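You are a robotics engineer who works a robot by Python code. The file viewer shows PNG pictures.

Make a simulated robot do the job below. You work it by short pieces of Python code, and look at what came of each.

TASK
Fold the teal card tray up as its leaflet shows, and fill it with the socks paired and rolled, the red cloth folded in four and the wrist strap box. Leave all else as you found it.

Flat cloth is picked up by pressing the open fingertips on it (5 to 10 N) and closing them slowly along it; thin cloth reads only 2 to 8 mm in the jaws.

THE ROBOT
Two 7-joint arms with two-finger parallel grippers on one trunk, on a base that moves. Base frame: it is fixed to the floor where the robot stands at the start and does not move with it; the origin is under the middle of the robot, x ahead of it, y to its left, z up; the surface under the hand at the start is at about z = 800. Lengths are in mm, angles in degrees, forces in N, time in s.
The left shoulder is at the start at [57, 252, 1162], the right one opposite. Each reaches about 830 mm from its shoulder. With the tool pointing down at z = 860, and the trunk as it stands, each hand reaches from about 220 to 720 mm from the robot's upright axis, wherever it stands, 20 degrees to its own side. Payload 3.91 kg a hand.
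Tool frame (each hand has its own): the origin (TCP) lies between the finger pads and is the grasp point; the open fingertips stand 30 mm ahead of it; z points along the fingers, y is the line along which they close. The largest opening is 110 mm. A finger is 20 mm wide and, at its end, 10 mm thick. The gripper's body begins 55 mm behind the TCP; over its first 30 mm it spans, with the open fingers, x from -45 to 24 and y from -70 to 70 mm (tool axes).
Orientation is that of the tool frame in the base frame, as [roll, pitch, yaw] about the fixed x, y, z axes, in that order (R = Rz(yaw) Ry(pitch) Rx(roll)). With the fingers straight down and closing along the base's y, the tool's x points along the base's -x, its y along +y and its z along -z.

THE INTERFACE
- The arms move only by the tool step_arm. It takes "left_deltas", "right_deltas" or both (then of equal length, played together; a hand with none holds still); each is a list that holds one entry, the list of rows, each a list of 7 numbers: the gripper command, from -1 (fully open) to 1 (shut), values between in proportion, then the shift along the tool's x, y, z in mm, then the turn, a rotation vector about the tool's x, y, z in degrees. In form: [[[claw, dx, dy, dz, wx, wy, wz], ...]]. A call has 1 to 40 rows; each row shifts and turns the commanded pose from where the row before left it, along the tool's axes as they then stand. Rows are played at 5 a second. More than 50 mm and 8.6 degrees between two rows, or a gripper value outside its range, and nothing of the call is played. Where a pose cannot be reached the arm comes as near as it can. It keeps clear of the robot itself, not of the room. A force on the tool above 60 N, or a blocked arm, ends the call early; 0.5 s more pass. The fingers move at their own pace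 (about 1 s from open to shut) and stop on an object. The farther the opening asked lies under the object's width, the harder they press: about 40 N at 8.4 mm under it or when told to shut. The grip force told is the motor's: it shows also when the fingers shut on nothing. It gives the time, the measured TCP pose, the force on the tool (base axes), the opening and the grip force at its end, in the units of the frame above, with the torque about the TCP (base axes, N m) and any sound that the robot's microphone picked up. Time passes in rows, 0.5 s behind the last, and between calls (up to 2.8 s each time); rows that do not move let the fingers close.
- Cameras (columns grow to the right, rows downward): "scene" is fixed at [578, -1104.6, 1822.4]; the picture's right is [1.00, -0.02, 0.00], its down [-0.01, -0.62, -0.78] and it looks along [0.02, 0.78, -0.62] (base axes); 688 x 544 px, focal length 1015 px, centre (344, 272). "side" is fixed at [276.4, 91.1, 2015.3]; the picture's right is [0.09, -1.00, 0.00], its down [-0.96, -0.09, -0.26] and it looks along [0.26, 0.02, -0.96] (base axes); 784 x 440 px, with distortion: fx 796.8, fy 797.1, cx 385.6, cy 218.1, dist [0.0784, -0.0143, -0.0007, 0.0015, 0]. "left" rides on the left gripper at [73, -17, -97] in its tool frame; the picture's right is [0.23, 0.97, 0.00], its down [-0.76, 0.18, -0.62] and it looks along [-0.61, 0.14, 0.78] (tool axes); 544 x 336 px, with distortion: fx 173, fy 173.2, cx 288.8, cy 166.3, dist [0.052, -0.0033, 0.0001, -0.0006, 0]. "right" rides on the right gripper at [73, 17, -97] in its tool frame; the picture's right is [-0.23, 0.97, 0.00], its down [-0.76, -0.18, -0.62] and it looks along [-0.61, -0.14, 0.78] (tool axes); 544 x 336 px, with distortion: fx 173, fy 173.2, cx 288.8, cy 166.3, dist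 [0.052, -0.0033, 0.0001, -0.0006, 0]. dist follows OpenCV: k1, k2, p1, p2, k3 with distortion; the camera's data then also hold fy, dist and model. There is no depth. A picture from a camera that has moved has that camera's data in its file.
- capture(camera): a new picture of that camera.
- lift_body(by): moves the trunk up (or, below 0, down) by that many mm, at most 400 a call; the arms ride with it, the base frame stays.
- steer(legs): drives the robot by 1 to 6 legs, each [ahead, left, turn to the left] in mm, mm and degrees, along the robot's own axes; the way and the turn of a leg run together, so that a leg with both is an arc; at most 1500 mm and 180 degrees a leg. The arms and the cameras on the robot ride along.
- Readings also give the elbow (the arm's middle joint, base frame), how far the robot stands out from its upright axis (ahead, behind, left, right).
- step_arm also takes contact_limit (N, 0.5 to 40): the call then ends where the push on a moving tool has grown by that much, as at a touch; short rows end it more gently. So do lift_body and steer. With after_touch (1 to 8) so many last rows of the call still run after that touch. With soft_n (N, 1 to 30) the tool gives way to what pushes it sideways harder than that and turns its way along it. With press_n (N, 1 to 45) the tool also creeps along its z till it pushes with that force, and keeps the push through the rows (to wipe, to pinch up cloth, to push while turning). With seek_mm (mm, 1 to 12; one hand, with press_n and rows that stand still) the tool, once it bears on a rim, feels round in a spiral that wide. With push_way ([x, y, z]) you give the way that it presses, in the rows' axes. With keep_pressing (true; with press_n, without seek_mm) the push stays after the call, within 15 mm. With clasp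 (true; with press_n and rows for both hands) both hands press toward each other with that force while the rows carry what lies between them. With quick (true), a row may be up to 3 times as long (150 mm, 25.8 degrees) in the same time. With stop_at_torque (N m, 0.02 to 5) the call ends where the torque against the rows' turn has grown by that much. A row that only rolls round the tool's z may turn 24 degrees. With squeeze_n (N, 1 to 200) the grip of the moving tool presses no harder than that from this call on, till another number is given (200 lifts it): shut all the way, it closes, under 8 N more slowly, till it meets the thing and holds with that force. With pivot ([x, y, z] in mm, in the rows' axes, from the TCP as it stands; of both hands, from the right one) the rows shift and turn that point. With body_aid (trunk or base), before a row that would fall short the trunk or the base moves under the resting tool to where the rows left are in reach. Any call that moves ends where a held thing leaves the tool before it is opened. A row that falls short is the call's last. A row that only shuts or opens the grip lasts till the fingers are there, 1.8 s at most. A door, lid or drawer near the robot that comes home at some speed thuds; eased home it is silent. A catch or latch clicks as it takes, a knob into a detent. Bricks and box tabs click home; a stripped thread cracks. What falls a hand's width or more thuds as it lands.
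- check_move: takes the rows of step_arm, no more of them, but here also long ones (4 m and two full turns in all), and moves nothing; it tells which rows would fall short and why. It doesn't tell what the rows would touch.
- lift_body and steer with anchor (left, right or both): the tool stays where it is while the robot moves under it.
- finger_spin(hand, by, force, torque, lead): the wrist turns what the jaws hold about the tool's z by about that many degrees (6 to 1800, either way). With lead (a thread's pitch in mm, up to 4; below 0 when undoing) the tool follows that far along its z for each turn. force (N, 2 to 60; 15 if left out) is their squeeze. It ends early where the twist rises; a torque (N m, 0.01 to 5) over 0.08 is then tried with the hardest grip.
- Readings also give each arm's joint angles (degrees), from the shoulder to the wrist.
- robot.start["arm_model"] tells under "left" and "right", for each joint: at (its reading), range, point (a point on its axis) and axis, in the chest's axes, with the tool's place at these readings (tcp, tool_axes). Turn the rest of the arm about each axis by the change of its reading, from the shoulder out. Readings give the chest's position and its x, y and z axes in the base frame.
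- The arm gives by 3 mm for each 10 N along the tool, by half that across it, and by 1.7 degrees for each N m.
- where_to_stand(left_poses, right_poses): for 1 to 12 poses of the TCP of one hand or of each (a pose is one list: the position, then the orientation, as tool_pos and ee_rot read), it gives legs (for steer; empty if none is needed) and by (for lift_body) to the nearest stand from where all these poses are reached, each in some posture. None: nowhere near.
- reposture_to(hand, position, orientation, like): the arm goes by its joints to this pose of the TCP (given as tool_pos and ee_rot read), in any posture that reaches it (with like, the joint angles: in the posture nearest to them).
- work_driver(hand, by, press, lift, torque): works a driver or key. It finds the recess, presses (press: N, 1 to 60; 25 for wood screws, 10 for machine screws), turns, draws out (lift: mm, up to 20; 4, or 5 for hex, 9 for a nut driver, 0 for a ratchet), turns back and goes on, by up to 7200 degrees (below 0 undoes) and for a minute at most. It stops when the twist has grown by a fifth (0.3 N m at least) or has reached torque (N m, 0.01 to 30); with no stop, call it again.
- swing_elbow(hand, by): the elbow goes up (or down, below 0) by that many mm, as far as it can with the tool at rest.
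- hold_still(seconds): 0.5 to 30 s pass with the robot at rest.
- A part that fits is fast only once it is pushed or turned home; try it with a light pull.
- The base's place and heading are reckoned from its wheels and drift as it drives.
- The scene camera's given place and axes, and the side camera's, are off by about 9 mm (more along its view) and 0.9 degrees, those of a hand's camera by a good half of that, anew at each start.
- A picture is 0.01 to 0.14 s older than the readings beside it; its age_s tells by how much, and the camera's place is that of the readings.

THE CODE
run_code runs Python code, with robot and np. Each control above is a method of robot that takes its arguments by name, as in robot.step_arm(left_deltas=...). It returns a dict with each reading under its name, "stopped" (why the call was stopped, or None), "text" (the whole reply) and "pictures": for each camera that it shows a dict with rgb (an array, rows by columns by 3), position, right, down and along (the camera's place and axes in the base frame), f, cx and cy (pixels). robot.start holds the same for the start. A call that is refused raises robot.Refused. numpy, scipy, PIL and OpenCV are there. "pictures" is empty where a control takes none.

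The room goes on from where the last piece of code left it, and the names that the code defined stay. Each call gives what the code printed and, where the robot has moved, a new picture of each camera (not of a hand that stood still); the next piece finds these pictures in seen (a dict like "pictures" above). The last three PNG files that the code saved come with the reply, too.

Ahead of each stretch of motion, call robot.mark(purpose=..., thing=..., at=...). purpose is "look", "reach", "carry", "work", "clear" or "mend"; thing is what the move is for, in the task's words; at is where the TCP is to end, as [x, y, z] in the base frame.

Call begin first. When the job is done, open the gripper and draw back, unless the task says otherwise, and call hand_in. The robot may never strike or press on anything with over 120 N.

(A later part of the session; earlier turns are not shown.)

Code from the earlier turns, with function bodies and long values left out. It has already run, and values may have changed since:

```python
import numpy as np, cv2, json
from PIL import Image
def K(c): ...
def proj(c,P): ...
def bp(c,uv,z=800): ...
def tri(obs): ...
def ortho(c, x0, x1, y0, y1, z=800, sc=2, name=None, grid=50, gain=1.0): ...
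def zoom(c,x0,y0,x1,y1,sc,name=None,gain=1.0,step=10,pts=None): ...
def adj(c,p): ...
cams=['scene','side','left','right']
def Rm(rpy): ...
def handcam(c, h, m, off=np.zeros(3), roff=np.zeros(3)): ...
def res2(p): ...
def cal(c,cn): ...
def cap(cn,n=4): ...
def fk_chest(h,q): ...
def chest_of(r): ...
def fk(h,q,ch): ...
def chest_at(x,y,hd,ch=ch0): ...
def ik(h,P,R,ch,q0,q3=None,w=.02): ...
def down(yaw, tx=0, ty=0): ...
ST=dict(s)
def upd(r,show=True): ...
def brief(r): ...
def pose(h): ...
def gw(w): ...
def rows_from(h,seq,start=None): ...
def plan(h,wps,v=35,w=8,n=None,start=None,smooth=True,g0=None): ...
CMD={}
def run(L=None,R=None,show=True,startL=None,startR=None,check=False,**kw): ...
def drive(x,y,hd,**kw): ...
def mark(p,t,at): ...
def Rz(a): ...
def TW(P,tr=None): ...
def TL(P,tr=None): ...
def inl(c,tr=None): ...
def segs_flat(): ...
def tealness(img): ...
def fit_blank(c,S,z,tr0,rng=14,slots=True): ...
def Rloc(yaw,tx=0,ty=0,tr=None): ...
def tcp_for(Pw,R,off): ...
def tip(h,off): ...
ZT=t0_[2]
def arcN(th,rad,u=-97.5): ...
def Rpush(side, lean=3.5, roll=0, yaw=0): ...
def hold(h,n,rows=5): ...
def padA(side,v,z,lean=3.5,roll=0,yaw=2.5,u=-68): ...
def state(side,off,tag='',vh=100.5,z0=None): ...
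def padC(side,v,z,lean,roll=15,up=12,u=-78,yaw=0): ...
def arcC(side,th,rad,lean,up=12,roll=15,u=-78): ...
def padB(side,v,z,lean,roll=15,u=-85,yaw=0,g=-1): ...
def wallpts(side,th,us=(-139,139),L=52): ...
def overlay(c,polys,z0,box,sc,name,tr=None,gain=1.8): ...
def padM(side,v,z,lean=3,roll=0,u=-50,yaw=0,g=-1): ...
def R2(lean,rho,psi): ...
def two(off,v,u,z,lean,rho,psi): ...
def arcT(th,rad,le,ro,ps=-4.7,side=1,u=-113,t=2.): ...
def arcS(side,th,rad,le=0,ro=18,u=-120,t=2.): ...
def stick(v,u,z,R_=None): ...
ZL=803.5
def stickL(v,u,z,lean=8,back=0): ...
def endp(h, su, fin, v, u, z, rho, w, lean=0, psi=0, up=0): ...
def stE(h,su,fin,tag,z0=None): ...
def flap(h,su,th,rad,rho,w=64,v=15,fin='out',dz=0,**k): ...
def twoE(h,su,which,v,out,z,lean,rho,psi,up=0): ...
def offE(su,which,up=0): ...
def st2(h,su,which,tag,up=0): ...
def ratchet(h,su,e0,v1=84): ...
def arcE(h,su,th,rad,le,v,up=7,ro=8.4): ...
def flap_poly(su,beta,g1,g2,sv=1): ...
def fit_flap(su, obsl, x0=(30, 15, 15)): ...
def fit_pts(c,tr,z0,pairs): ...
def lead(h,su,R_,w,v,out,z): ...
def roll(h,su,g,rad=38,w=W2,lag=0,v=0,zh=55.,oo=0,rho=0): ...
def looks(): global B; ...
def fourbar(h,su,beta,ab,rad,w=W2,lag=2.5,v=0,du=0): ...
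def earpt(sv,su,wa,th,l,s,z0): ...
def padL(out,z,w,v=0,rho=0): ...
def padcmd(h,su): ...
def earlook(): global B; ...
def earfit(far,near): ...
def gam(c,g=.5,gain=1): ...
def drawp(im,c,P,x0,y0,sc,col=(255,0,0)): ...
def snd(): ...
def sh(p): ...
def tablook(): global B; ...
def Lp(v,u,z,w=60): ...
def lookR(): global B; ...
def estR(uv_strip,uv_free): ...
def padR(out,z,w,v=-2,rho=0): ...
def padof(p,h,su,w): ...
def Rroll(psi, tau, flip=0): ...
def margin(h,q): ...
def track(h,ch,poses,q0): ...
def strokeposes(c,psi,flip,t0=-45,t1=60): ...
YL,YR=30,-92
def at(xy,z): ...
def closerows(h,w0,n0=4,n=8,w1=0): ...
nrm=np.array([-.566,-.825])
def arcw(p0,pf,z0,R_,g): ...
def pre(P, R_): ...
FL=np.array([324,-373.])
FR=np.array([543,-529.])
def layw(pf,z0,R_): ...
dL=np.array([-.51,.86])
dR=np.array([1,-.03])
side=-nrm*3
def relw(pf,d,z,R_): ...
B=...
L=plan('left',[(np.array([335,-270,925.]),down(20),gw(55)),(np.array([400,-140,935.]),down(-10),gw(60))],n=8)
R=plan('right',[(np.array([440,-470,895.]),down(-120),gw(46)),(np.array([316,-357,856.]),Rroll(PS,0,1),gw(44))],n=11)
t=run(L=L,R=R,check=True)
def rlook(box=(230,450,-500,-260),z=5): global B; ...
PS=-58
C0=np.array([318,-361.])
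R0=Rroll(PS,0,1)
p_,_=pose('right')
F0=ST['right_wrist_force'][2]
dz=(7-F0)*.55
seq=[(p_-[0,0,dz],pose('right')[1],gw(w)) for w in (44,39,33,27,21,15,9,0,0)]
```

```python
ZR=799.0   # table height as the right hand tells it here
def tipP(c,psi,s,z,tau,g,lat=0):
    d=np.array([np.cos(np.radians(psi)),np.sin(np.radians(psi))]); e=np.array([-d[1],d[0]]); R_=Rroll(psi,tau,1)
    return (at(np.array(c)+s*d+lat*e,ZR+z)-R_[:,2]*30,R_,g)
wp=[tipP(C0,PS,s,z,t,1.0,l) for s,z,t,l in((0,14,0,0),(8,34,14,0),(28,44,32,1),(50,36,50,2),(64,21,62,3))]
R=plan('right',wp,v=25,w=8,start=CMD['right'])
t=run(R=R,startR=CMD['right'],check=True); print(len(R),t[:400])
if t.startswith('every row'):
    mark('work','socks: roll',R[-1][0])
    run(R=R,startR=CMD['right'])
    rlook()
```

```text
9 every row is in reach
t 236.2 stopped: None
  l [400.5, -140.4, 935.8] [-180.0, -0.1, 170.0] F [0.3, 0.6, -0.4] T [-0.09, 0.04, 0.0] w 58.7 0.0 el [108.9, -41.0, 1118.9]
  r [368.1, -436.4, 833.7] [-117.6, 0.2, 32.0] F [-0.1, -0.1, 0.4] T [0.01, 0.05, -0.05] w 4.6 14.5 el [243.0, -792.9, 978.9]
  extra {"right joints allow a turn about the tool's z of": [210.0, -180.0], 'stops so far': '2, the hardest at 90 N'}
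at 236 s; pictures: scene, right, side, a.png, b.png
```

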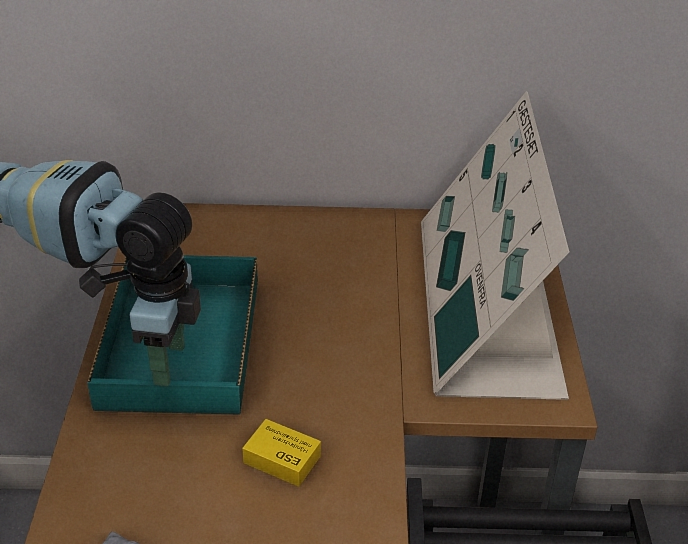

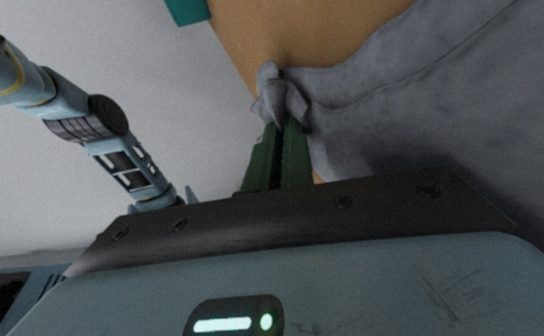

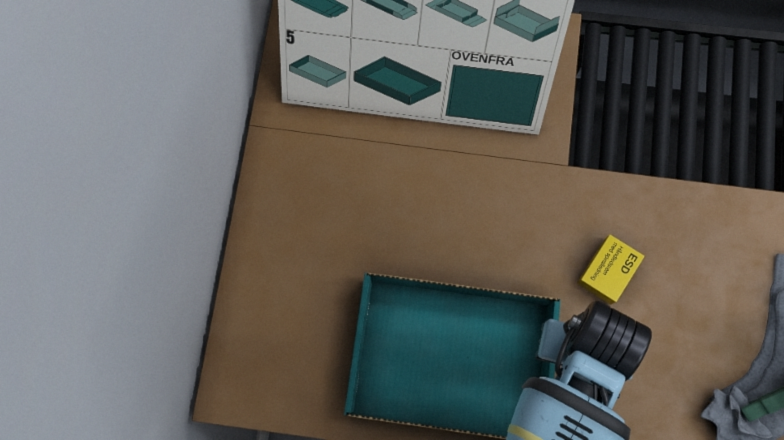

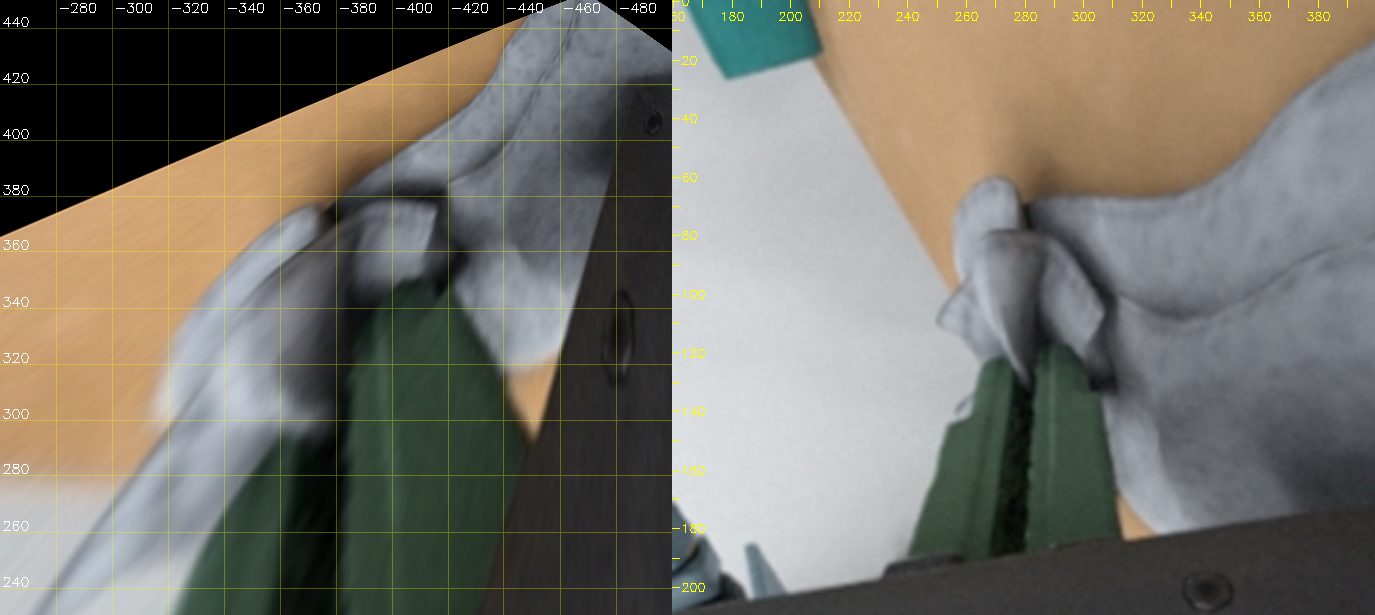

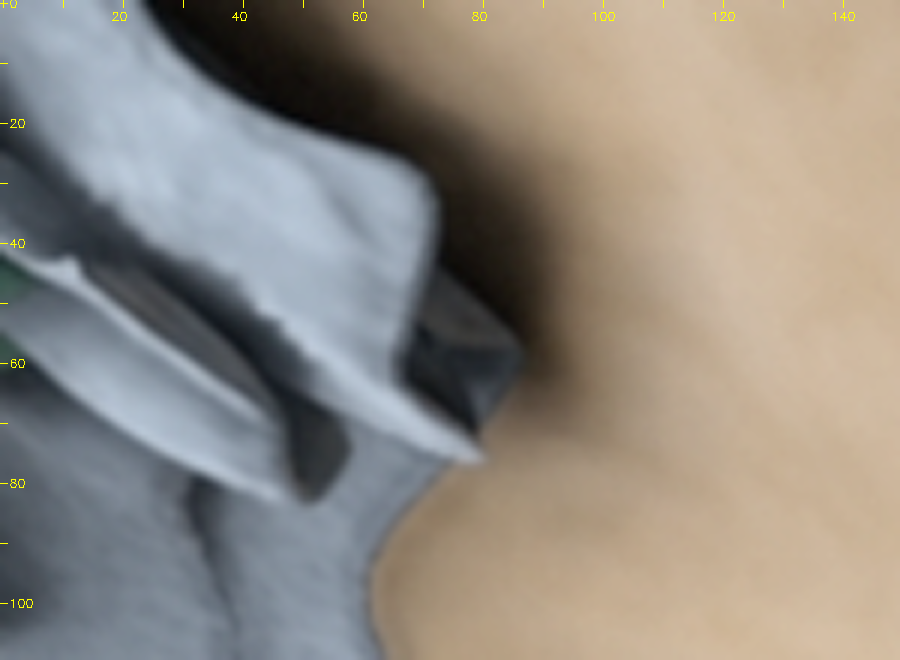

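```python
a=zoom(gam(B['left'],.8,1.5),0,0,200,220,3.6,None,1); b=zoom(gam(B['side'],.8,1.6),670,230,784,440,3.77,None,1)
Image.fromarray(np.hstack([a[:790],b[:790]])).save('a.png')
zoom(gam(B['right'],.8,1.5),180,0,544,240,3.5,'b.png',1)
ortho(B['left'],260,660,-620,-300,ZL+3,2,'c.png',50,1.5)
```

```text
at 236 s; pictures: a.png, b.png, c.png
```

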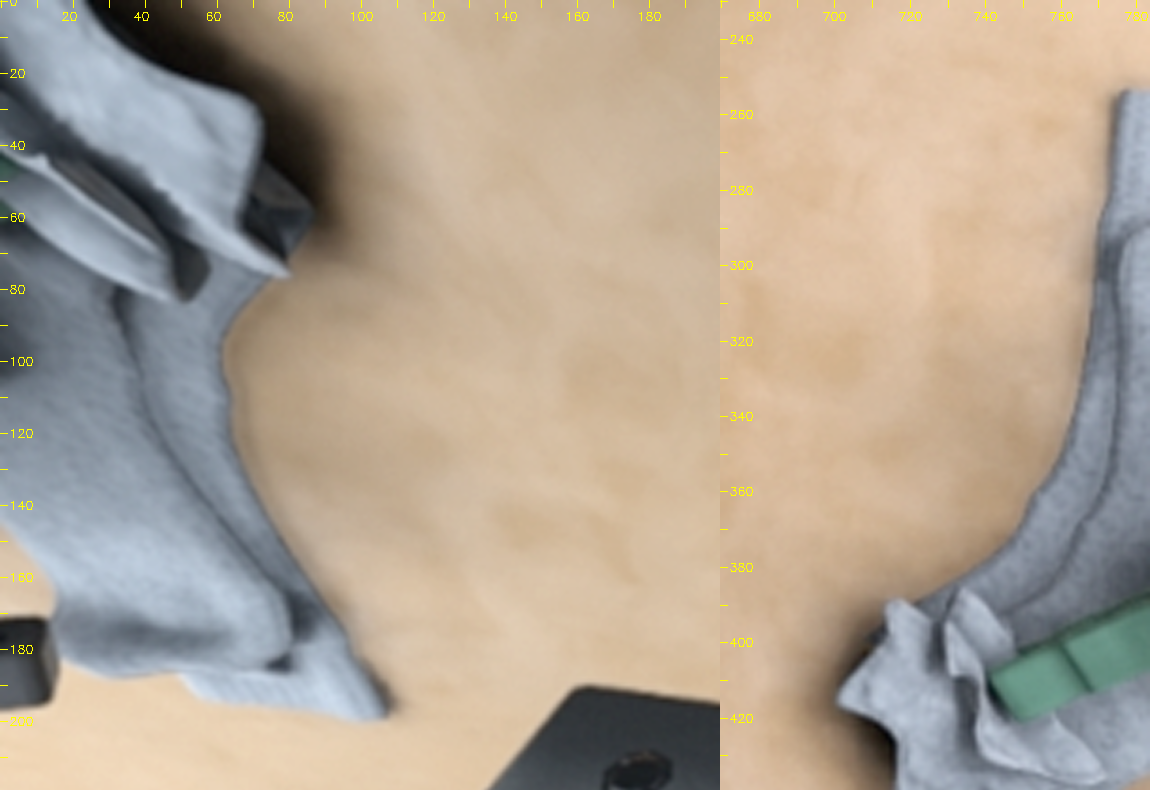

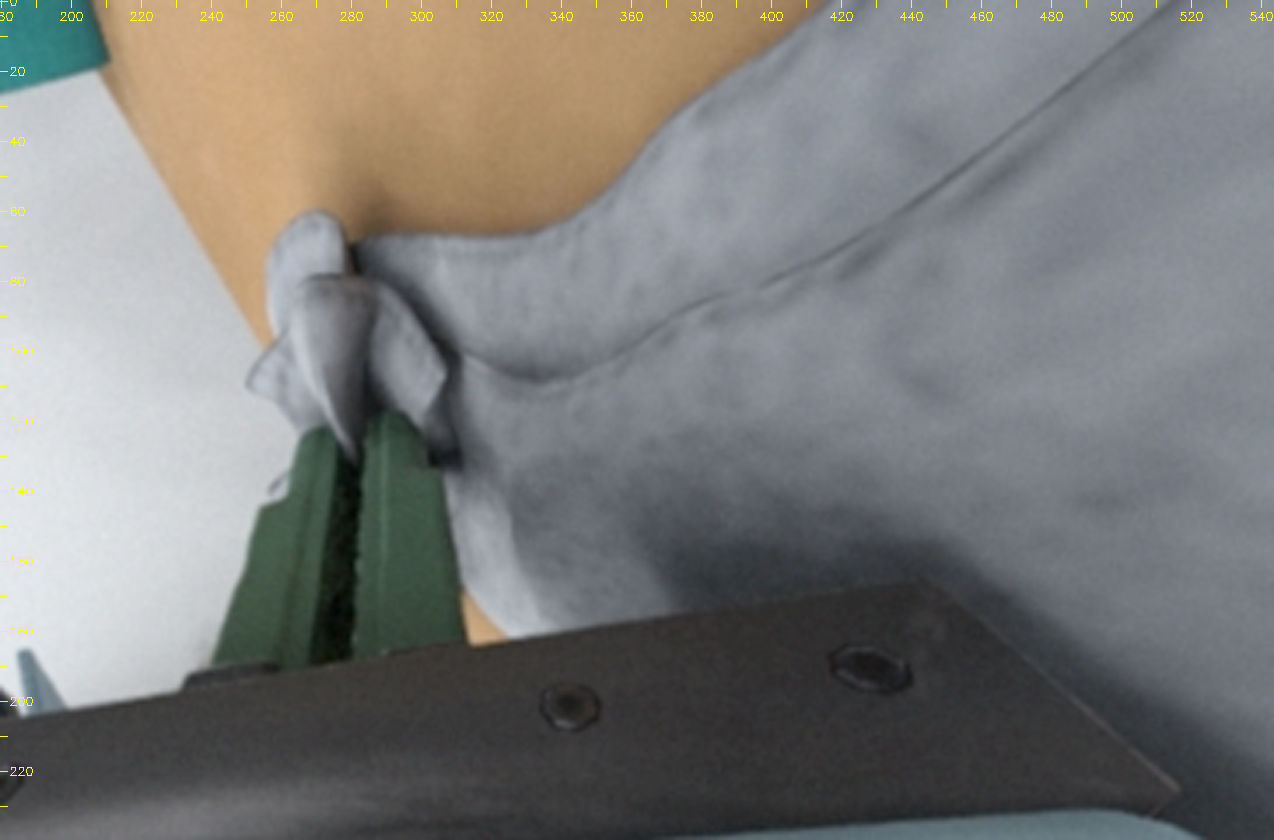

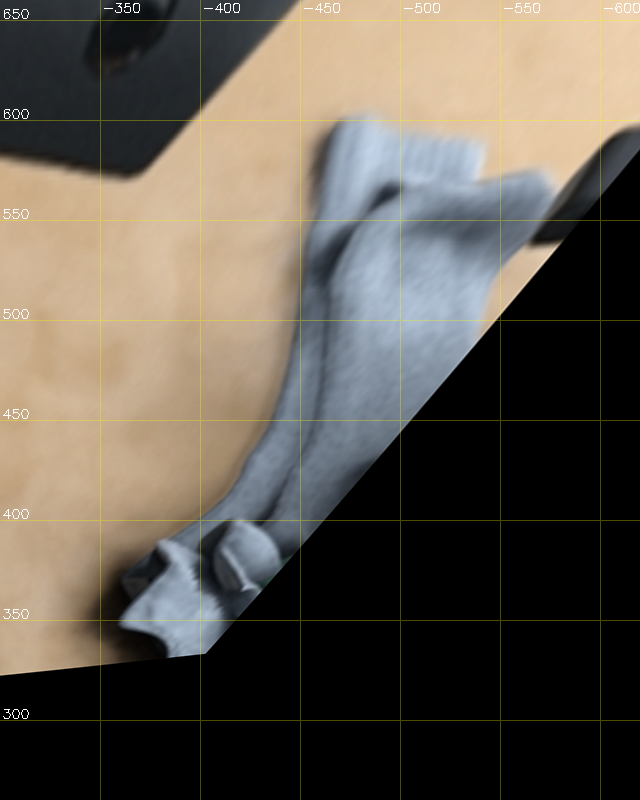

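```python
def back(p,d,g): return (p[0]-p[1][:,2]*d,p[1],g)
e=tipP(C0,PS,65,18,62,gw(10),3)
seq=[e,back(e,6,gw(16)),back(e,18,gw(18)),back(e,32,gw(20))]
seq+=plan('right',[tipP(C0,PS,82,55,35,gw(34),3),tipP(C0,PS,48,58,-10,gw(46),3)],v=25,w=8.4,start=seq[-1][:2],g0=seq[-1][2])
t=run(R=seq,startR=CMD['right'],check=True); print(len(seq),t[:400])
def rlook2(c,zz=12):
    global B
    B={k:cap(k,5) for k in ('left','right','side')}
    box=(c[0]-90,c[0]+110,c[1]-110,c[1]+90)
    a=ortho(B['right'],*box,ZR+zz,3.3,None,20,1.6); b=zoom(gam(B['right'],.8,1.4),180,0,400,210,3.15,None,1)
    n=min(a.shape[0],b.shape[0]); Image.fromarray(np.hstack([a[:n],b[:n]])).save('a.png')
    a=zoom(gam(B['left'],.8,1.5),0,0,170,200,3.5,None,1); b=zoom(gam(B['side'],.8,1.6),660,300,784,440,5,None,1)
    Image.fromarray(np.hstack([a[:700],b[:700]])).save('b.png')
if t.startswith('every row'):
    mark('work','socks: roll',seq[-1][0])
    run(R=seq,startR=CMD['right'])
    rlook2((345,-405))
```

```text
13 every row is in reach
t 239.3 stopped: None
  l [400.5, -140.6, 935.7] [-180.0, -0.1, 169.9] F [0.3, 0.6, -0.5] T [-0.1, 0.03, 0.0] w 58.7 0.0 el [108.9, -41.0, 1118.9]
  r [344.0, -396.5, 886.4] [170.1, 0.4, 32.0] F [0.1, -0.3, -0.5] T [-0.01, -0.02, 0.01] w 45.8 0.0 el [314.0, -676.1, 1086.0]
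  extra {"right joints allow a turn about the tool's z of": [120.0, -230.0], 'stops so far': '2, the hardest at 90 N'}
at 239 s; pictures: scene, right, side, a.png, b.png
```

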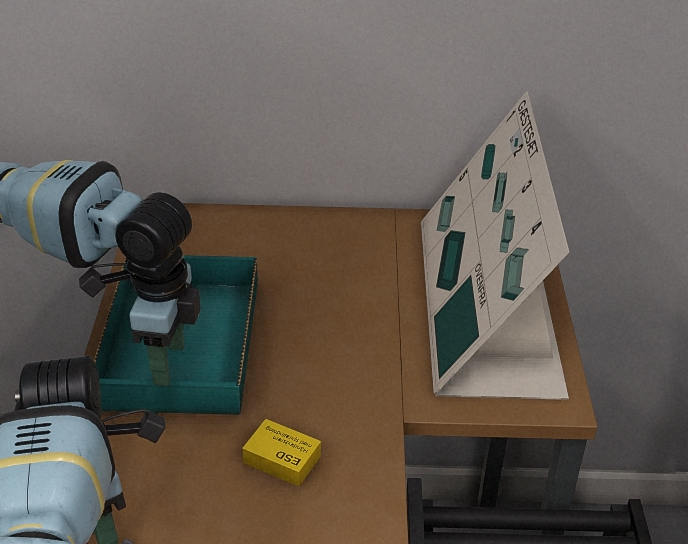

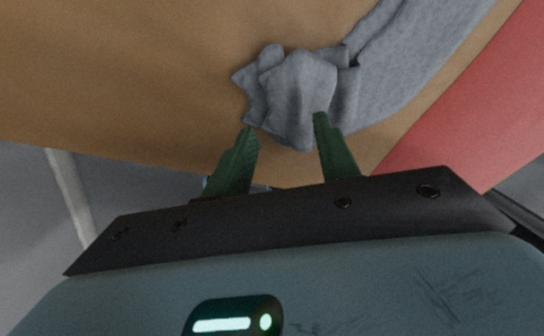

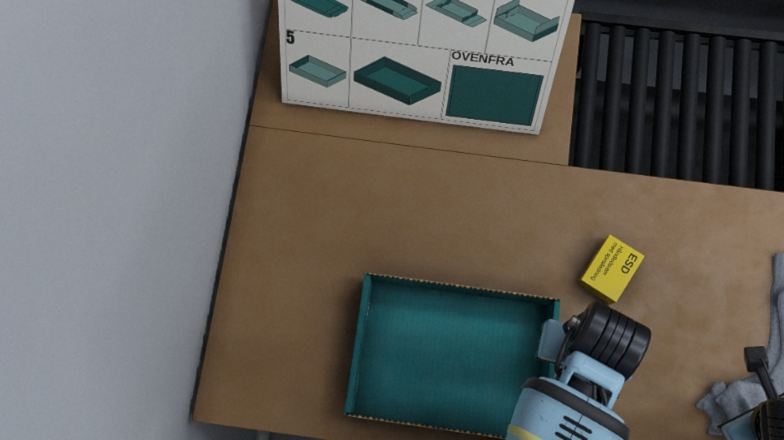

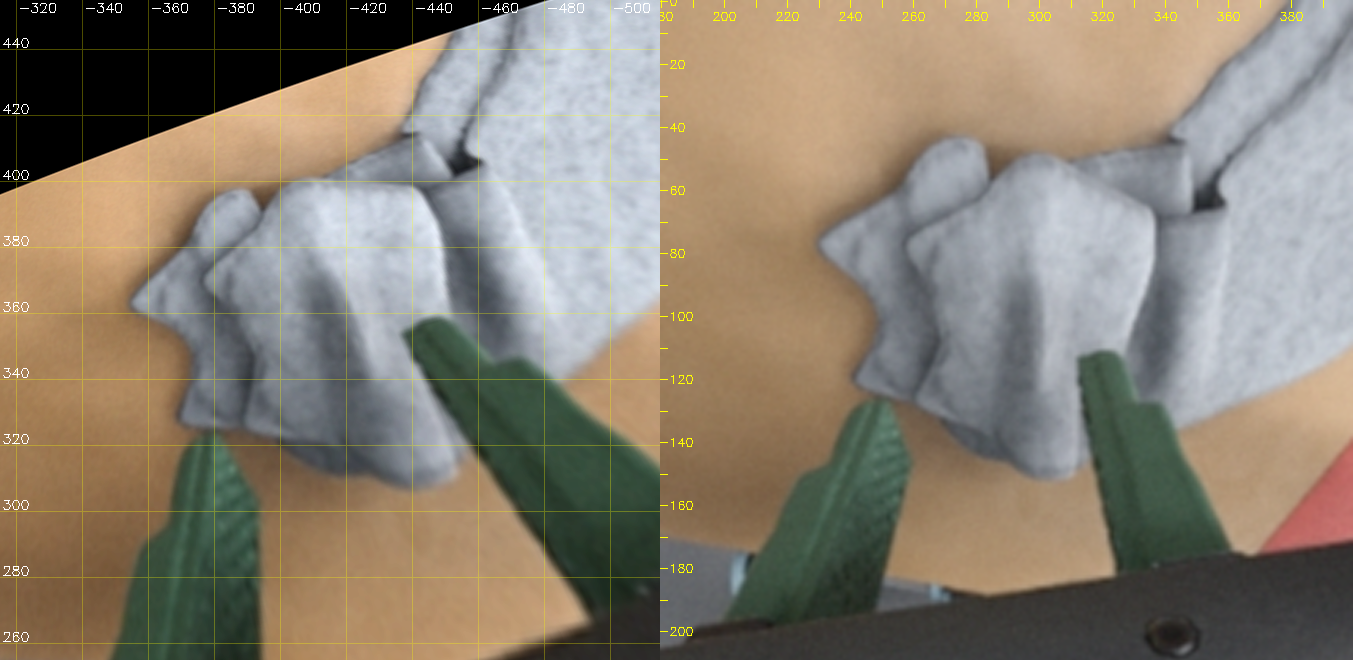

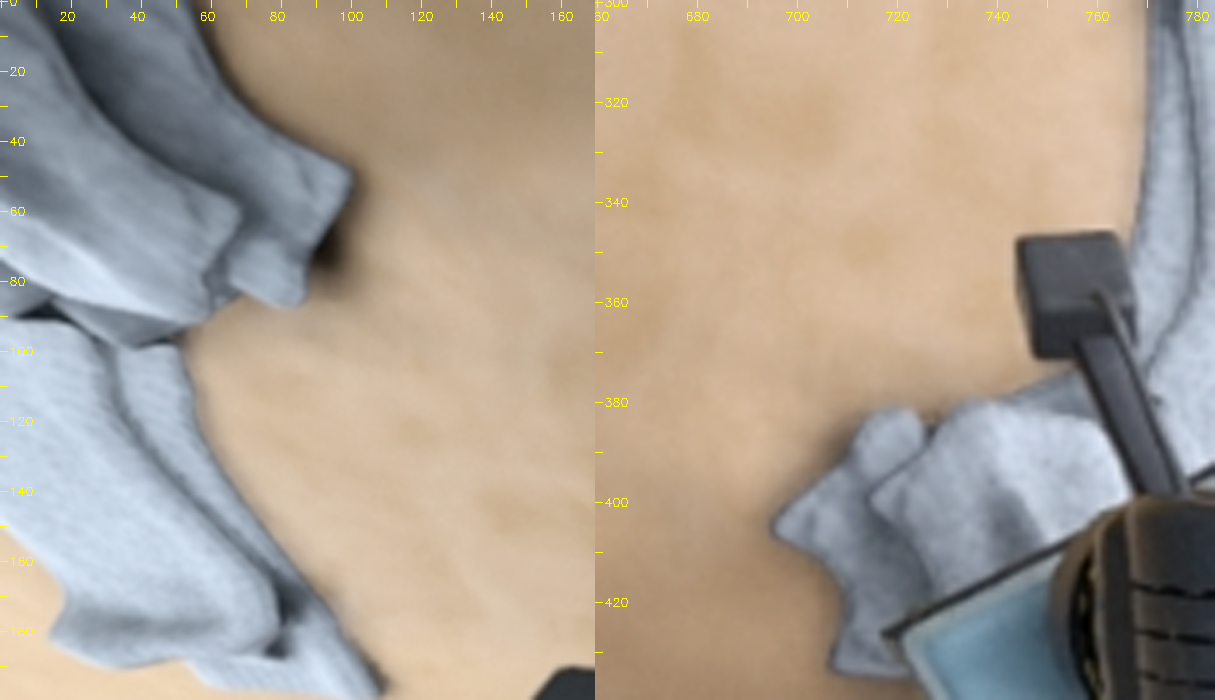

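```python
def tri3(r=None,s=None,l=None,offs=np.array([0,0,0.])):
    obs=[]
    if r is not None: obs.append((B['right'],np.array([r],float)))
    if s is not None:
        c=dict(B['side']); c['position']=c['position']+OFFS; obs.append((c,np.array([s],float)))
    if l is not None:
        c=dict(B['left']); c['position']=c['position']+OFFL; obs.append((c,np.array([l],float)))
    p_,e_=tri(obs); return p_,np.round(e_,1)
OFFS=np.zeros(3); OFFL=np.zeros(3)
# flat reference points on the table: sock 2's inner edge near the wrinkle
print('ref',bp(B['right'],np.array([[343,43.]]),ZR+2).round(1),bp(B['left'],np.array([[52,98.]]),ZL+2).round(1))
OFFL=np.array([0,0,ZR-ZL]); OFFS=np.array([0,0,ZR-800.5])
for nm,r,s,l in(('toe2 tip',(230,77),(695.5,405),(100,50)),('toe1 tip',(258,76),(714.5,398),(68,58)),('toe2 tip b',(241,120),(706,433),None),('toe2 corner',(272,45),(718,381),(85,85)),('toe2 mid',(248,100),(709,417),None)):
    print(nm,'rs',*[x.round(1) for x in tri3(r,s)],'rl',*([x.round(1) for x in tri3(r,None,l)] if l else []),'sl',*([x.round(1) for x in tri3(None,s,l)] if l else []))
zoom(gam(B['scene'] if 'scene' in B else cap('scene',6),.8,1.6),60,490,180,544,8,'a.png',1)
```

```text
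ref [[ 415.7 -442.8  801. ]] [[ 417.1 -427.3  805.5]]
toe2 tip rs [ 359.  -353.3  791.6] [0.3 0.3] rl [ 361.6 -352.6  793.2] [2.6 2.6] sl [ 361.6 -352.3  792.4] [2.4 2.4]
toe1 tip rs [ 370.4 -376.5  803.1] [1.1 1.1] rl [ 371.  -376.6  805.3] [1.2 1.2] sl [ 371.3 -374.1  807.2] [0.4 0.4]
toe2 tip b rs [ 320.7 -368.5  791.2] [1.4 1.4] rl sl
toe2 corner rs [ 395.7 -383.6  797.8] [0.8 0.8] rl [ 397.  -382.9  800.5] [2.1 2.1] sl [ 397.3 -381.3  801.7] [1.3 1.3]
toe2 mid rs [ 343.7 -372.3  792.2] [0.8 0.8] rl sl
at 239 s; pictures: a.png
```

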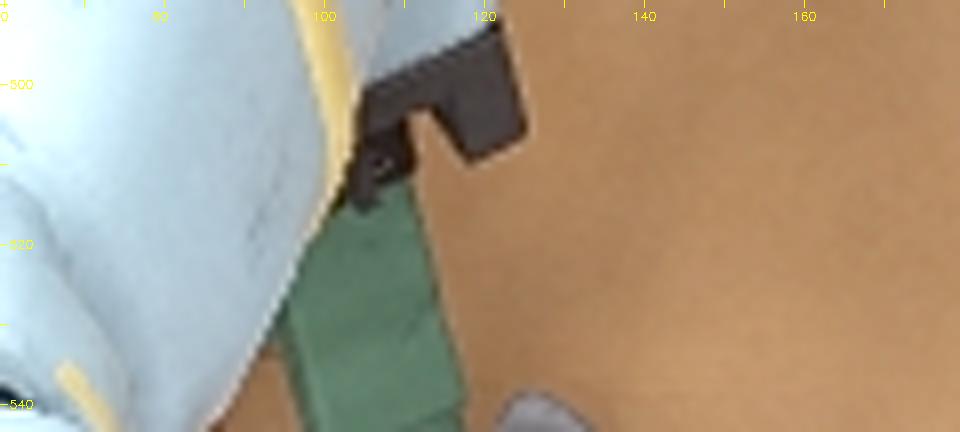

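```python
def sl(uv,z,c=None,psi=None,cam='right'):
    c=C0 if c is None else c; psi=PS if psi is None else psi
    P=bp(B[cam],np.array([uv],float),ZR+z)[0]; d=np.array([np.cos(np.radians(psi)),np.sin(np.radians(psi))]); e=np.array([-d[1],d[0]])
    return round(float((P[:2]-c)@d),1),round(float((P[:2]-c)@e),1)
for nm,uv,z in(('toe2 tip a',(230,77),2),('toe2 mid',(248,100),2),('toe2 tip b',(241,120),2),('toe2 corner',(272,45),7),('toe1 tip a',(258,76),14),('toe1 mid',(268,100),14),('toe1 tip b',(261,127),12),('ridge',(303,100),25),('side a',(300,49),20),('side b',(303,151),15),('front fold',(335,90),14),('wrinkle',(357,80),12),('wrinkle in',(345,45),8),('wrinkle out',(342,135),5),('tail in',(385,0),2),('tail out',(400,112),3)):
    print(nm,sl(uv,z))
```

```text
toe2 tip a (16.7, 40.0)
toe2 mid (24.5, 17.4)
toe2 tip b (10.2, 0.5)
toe2 corner (59.6, 53.7)
toe1 tip a (41.4, 36.8)
toe1 mid (43.6, 15.8)
toe1 tip b (28.5, -8.6)
ridge (74.0, 10.4)
side a (79.3, 47.1)
side b (65.5, -50.2)
front fold (107.8, 6.8)
wrinkle (130.1, 8.9)
wrinkle in (120.4, 38.6)
wrinkle out (116.7, -50.6)
tail in (155.4, 58.1)
tail out (187.0, -44.1)
at 239 s; pictures: none, as the robot has not moved
```

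```python
def lowP(c,psi,s,z,tau,w,lat=0,g=None):
    """the lower finger's lowest tip corner region: pad edge of the lower finger at (s,z)"""
    d=np.array([np.cos(np.radians(psi)),np.sin(np.radians(psi))]); e=np.array([-d[1],d[0]]); R_=Rroll(psi,tau,1)
    # tool +y points along the rolling direction (flip 1); lower finger: back one if tau<0, front one if tau>0
    y=-w/2 if tau<=0 else w/2
    return (at(np.array(c)+s*d+lat*e,ZR+z)-R_@np.array([0,y,30]),R_,gw(w) if g is None else g)
print(Rroll(PS,0,1)[:,1])
TA=-14
a1=lowP(C0,PS,30,22,TA,36,17); a2=lowP(C0,PS,31,9,TA,36,17); a3=lowP(C0,PS,31,-1,TA,36,17)
mark('mend','socks: toes',a3[0])
run(R=plan('right',[a1,a2],n=3,start=CMD['right']),startR=CMD['right'],show=False)
run(R=plan('right',[a3],n=2,start=CMD['right']),startR=CMD['right'],contact_limit=3,show=False)
p_,R_=pose('right'); zt=(p_+R_@np.array([0,-18,30]))[2]-ZR; print('pad edge z',zt,ST['right_wrist_force'],ST['stopped'])
rlook2((345,-395))
```

```text
[ 0.53 -0.85  0.  ]
pad edge z 3.290643313363489 [-0.2, 0.0, 0.9] stopped in row 2 (right hand): the force on the tool changed by as much as was asked; the commanded pose now lies on the row's line, as far along as the tool got
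at 241 s; pictures: scene, right, side, a.png, b.png
```

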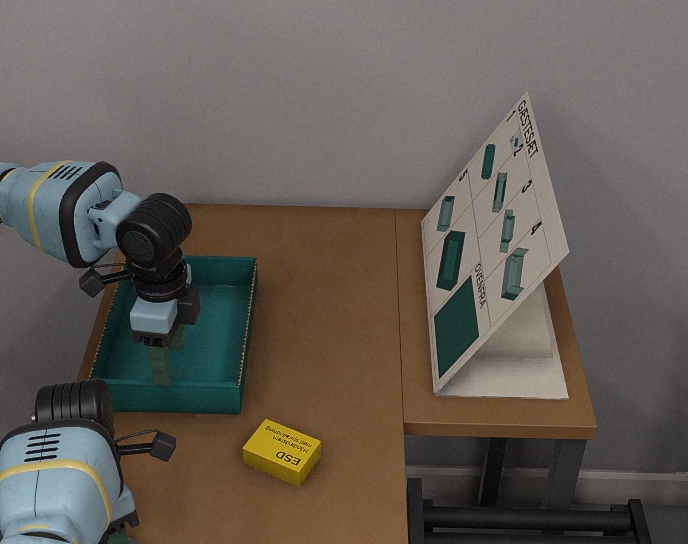

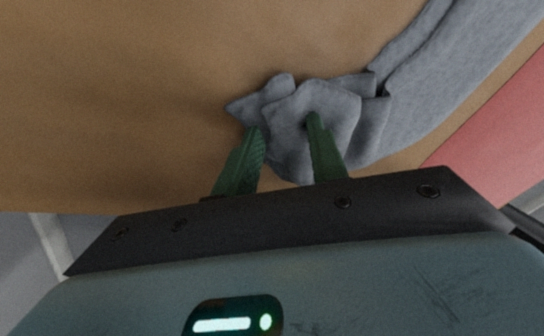

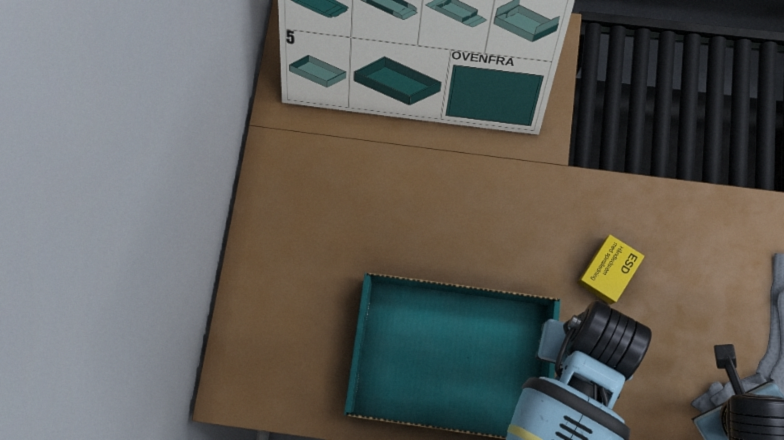

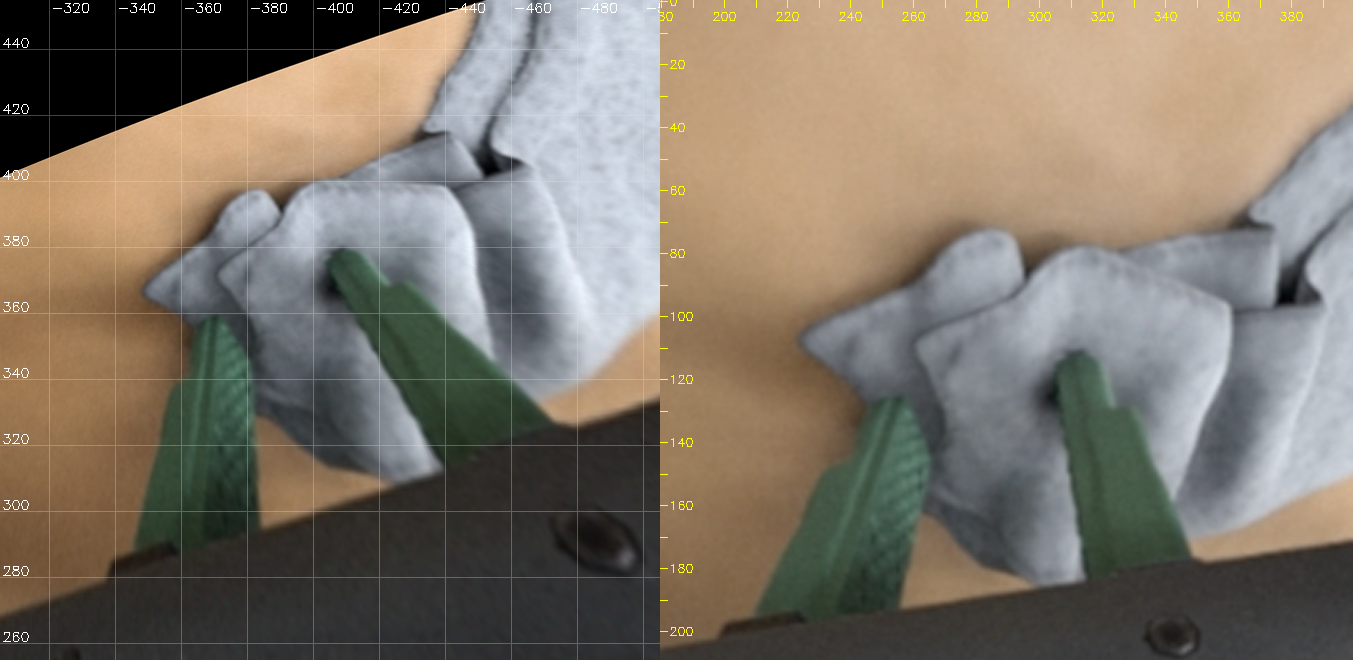

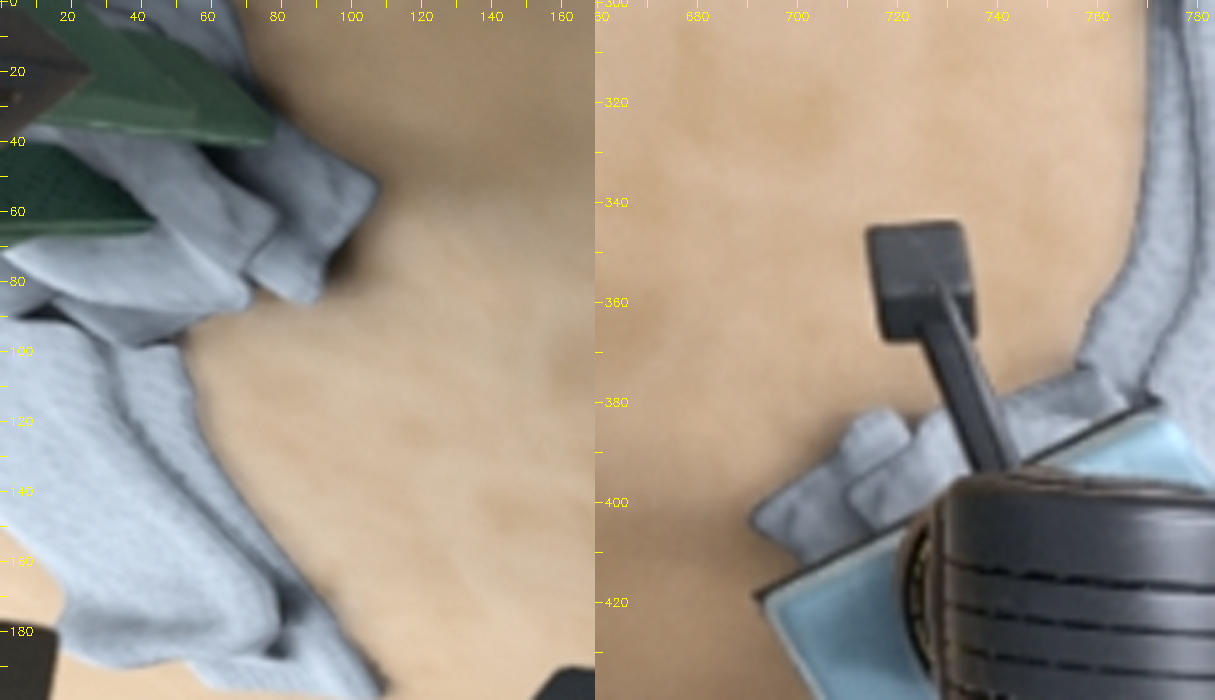

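```python
seq=[lowP(C0,PS,31,.5,TA,36,17)]+[lowP(C0,PS,31+(36-w)*.5,.3,TA,w,17) for w in (30,24,18,12)]+[lowP(C0,PS,46,.3,TA,6,17,g=1.0)]*2
mark('mend','socks: toes',seq[-1][0])
run(R=seq,squeeze_n=20)
print(ST['right_gripper_width'])
if ST['right_gripper_width']>2.5:
    wp=[tipP(C0,PS,s,z,t,1.0,l) for s,z,t,l in((46,16,-14,17),(25,36,-20,13),(-15,34,-28,6),(-48,22,-34,2))]
    R=plan('right',wp,v=22,w=8,start=CMD['right'])
    t=run(R=R,startR=CMD['right'],check=True); print(len(R),t[:300])
    if t.startswith('every row'):
        mark('mend','socks: toes',R[-1][0]); run(R=R,startR=CMD['right'])
rlook2((345,-385),5)
```

```text
t 244.5 stopped: None
  l [400.1, -140.6, 935.7] [-180.0, -0.1, 170.0] F [0.6, 0.7, -0.3] T [-0.1, 0.08, 0.0] w 58.7 0.0 el [108.9, -41.0, 1118.9]
  r [354.0, -386.9, 832.2] [165.7, -0.3, 32.1] F [-0.2, 0.2, 7.3] T [0.0, 0.02, -0.01] w 6.9 19.9 el [306.8, -651.9, 1063.9]
  extra {"right joints allow a turn about the tool's z of": [130.0, -230.0], 'stops so far': '2, the hardest at 90 N'}
6.9
6 every row is in reach
t 246.2 stopped: None
  l [400.5, -140.7, 935.8] [-180.0, -0.1, 170.0] F [0.1, 0.8, -0.6] T [-0.11, 0.01, 0.0] w 58.7 0.1 el [108.9, -41.0, 1118.9]
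  r [285.1, -304.9, 846.0] [145.6, -0.1, 31.9] F [0.2, -0.3, 0.2] T [0.05, 0.04, 0.01] w 6.7 19.5 el [265.0, -500.1, 1113.1]
  extra {"right joints allow a turn about the tool's z of": [100.0, -240.0], 'stops so far': '2, the hardest at 90 N'}
at 246 s; pictures: scene, right, side, a.png, b.png
```

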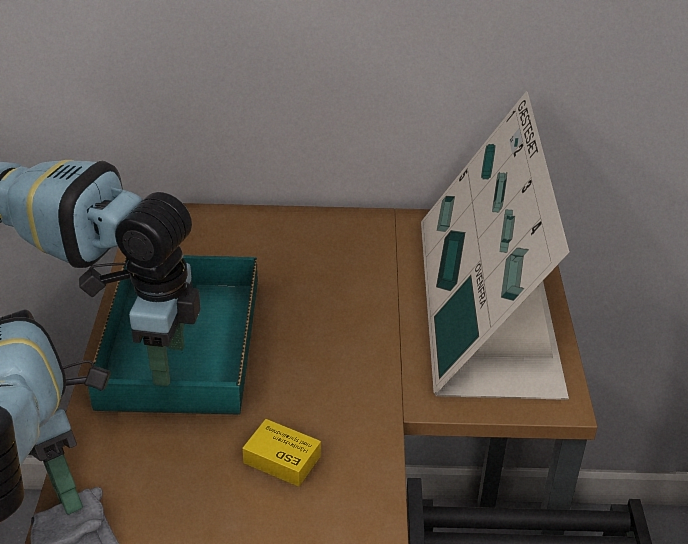

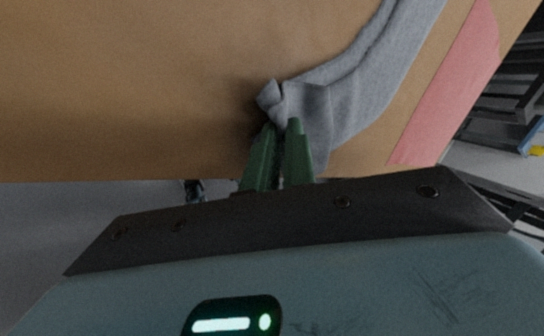

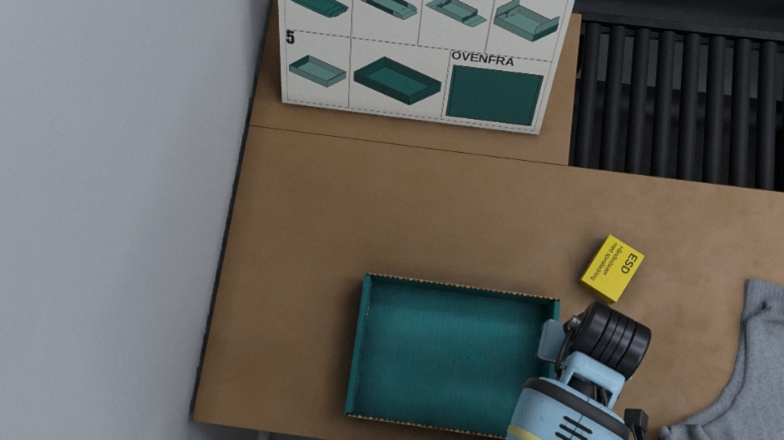

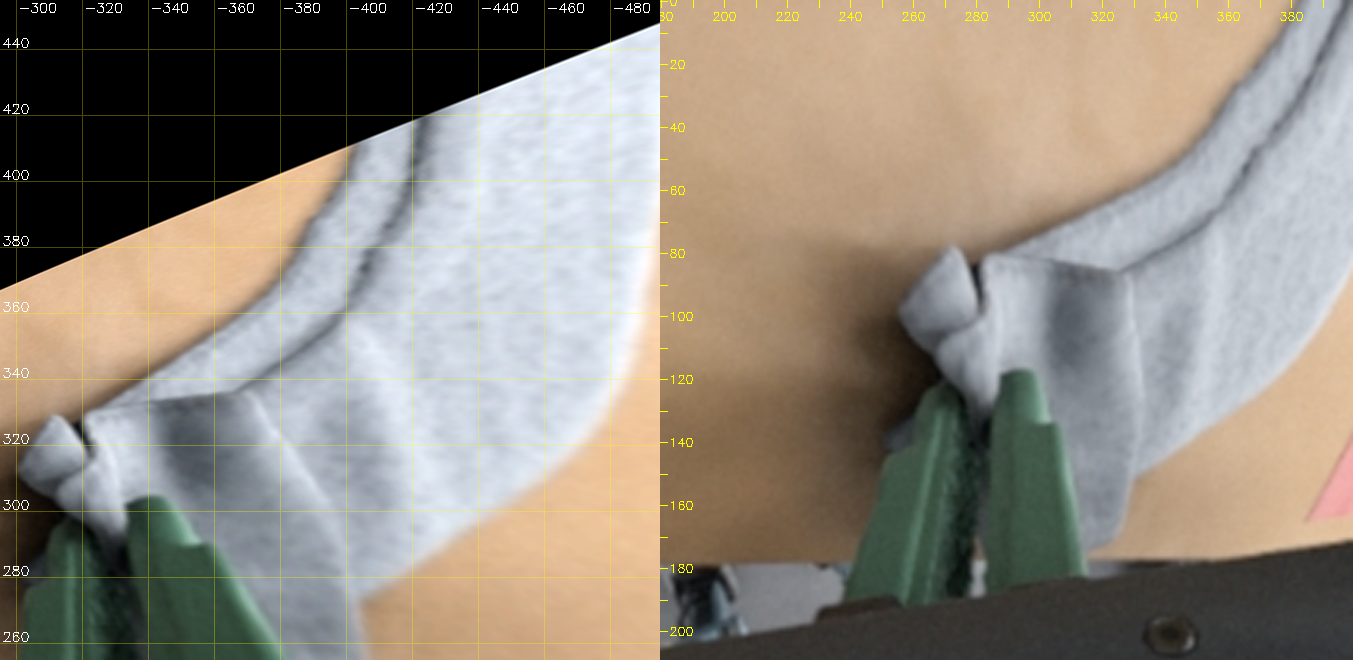

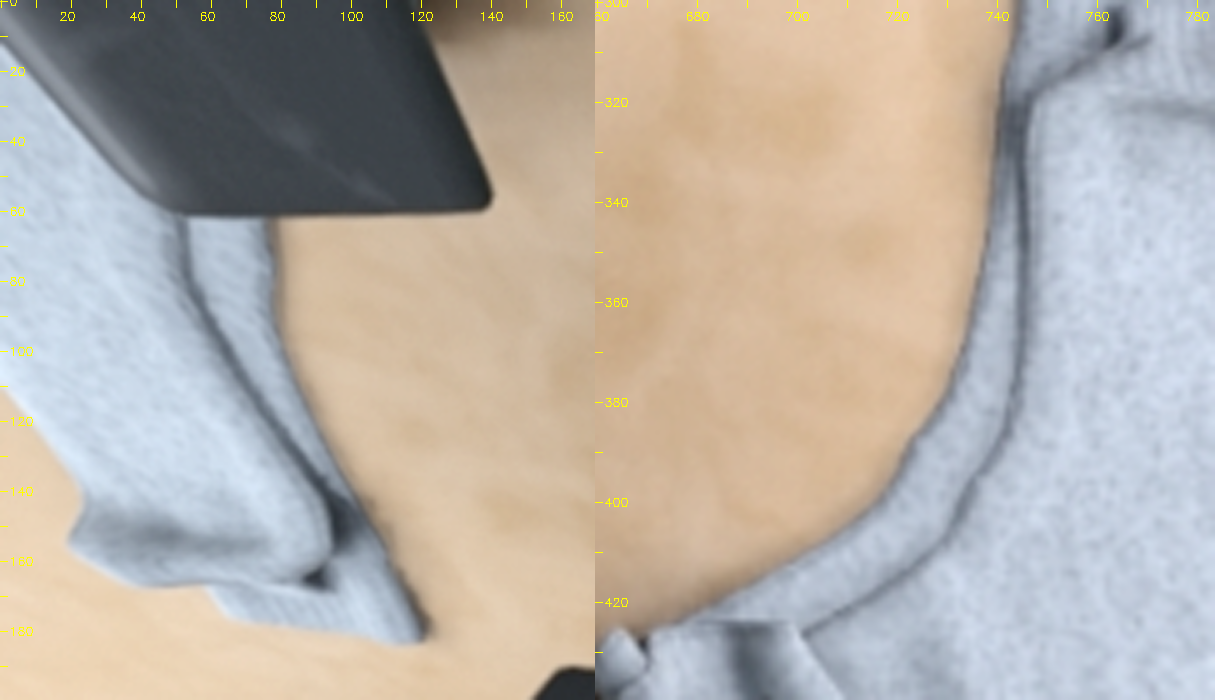

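```python
wp=[tipP(C0,PS,s,z,t,1.0,l) for s,z,t,l in((-40,44,-12,0),(-14,57,14,-4),(17,50,42,-9),(42,24,62,-12))]
R=plan('right',wp,v=25,w=8.4,start=CMD['right'])
t=run(R=R,startR=CMD['right'],check=True); print(len(R),t[:400])
if t.startswith('every row'):
    mark('work','socks: roll',R[-1][0])
    run(R=R,startR=CMD['right'])
    rlook2((335,-385))
    zoom(gam(cap('scene',6),.8,1.6),20,470,180,544,7,'c.png',1)
```

```text
12 every row is in reach
t 249.1 stopped: None
  l [400.4, -140.3, 935.7] [-180.0, -0.1, 170.0] F [0.5, 0.5, -0.4] T [-0.07, 0.06, 0.0] w 58.7 0.0 el [108.9, -41.0, 1118.9]
  r [344.4, -424.9, 836.6] [-118.2, -0.2, 32.1] F [-0.2, 0.0, 0.2] T [-0.04, 0.03, -0.05] w 6.2 17.5 el [252.1, -805.9, 1001.0]
  extra {"right joints allow a turn about the tool's z of": [220.0, -180.0], 'stops so far': '2, the hardest at 90 N'}
at 249 s; pictures: scene, right, side, a.png, b.png, c.png
```

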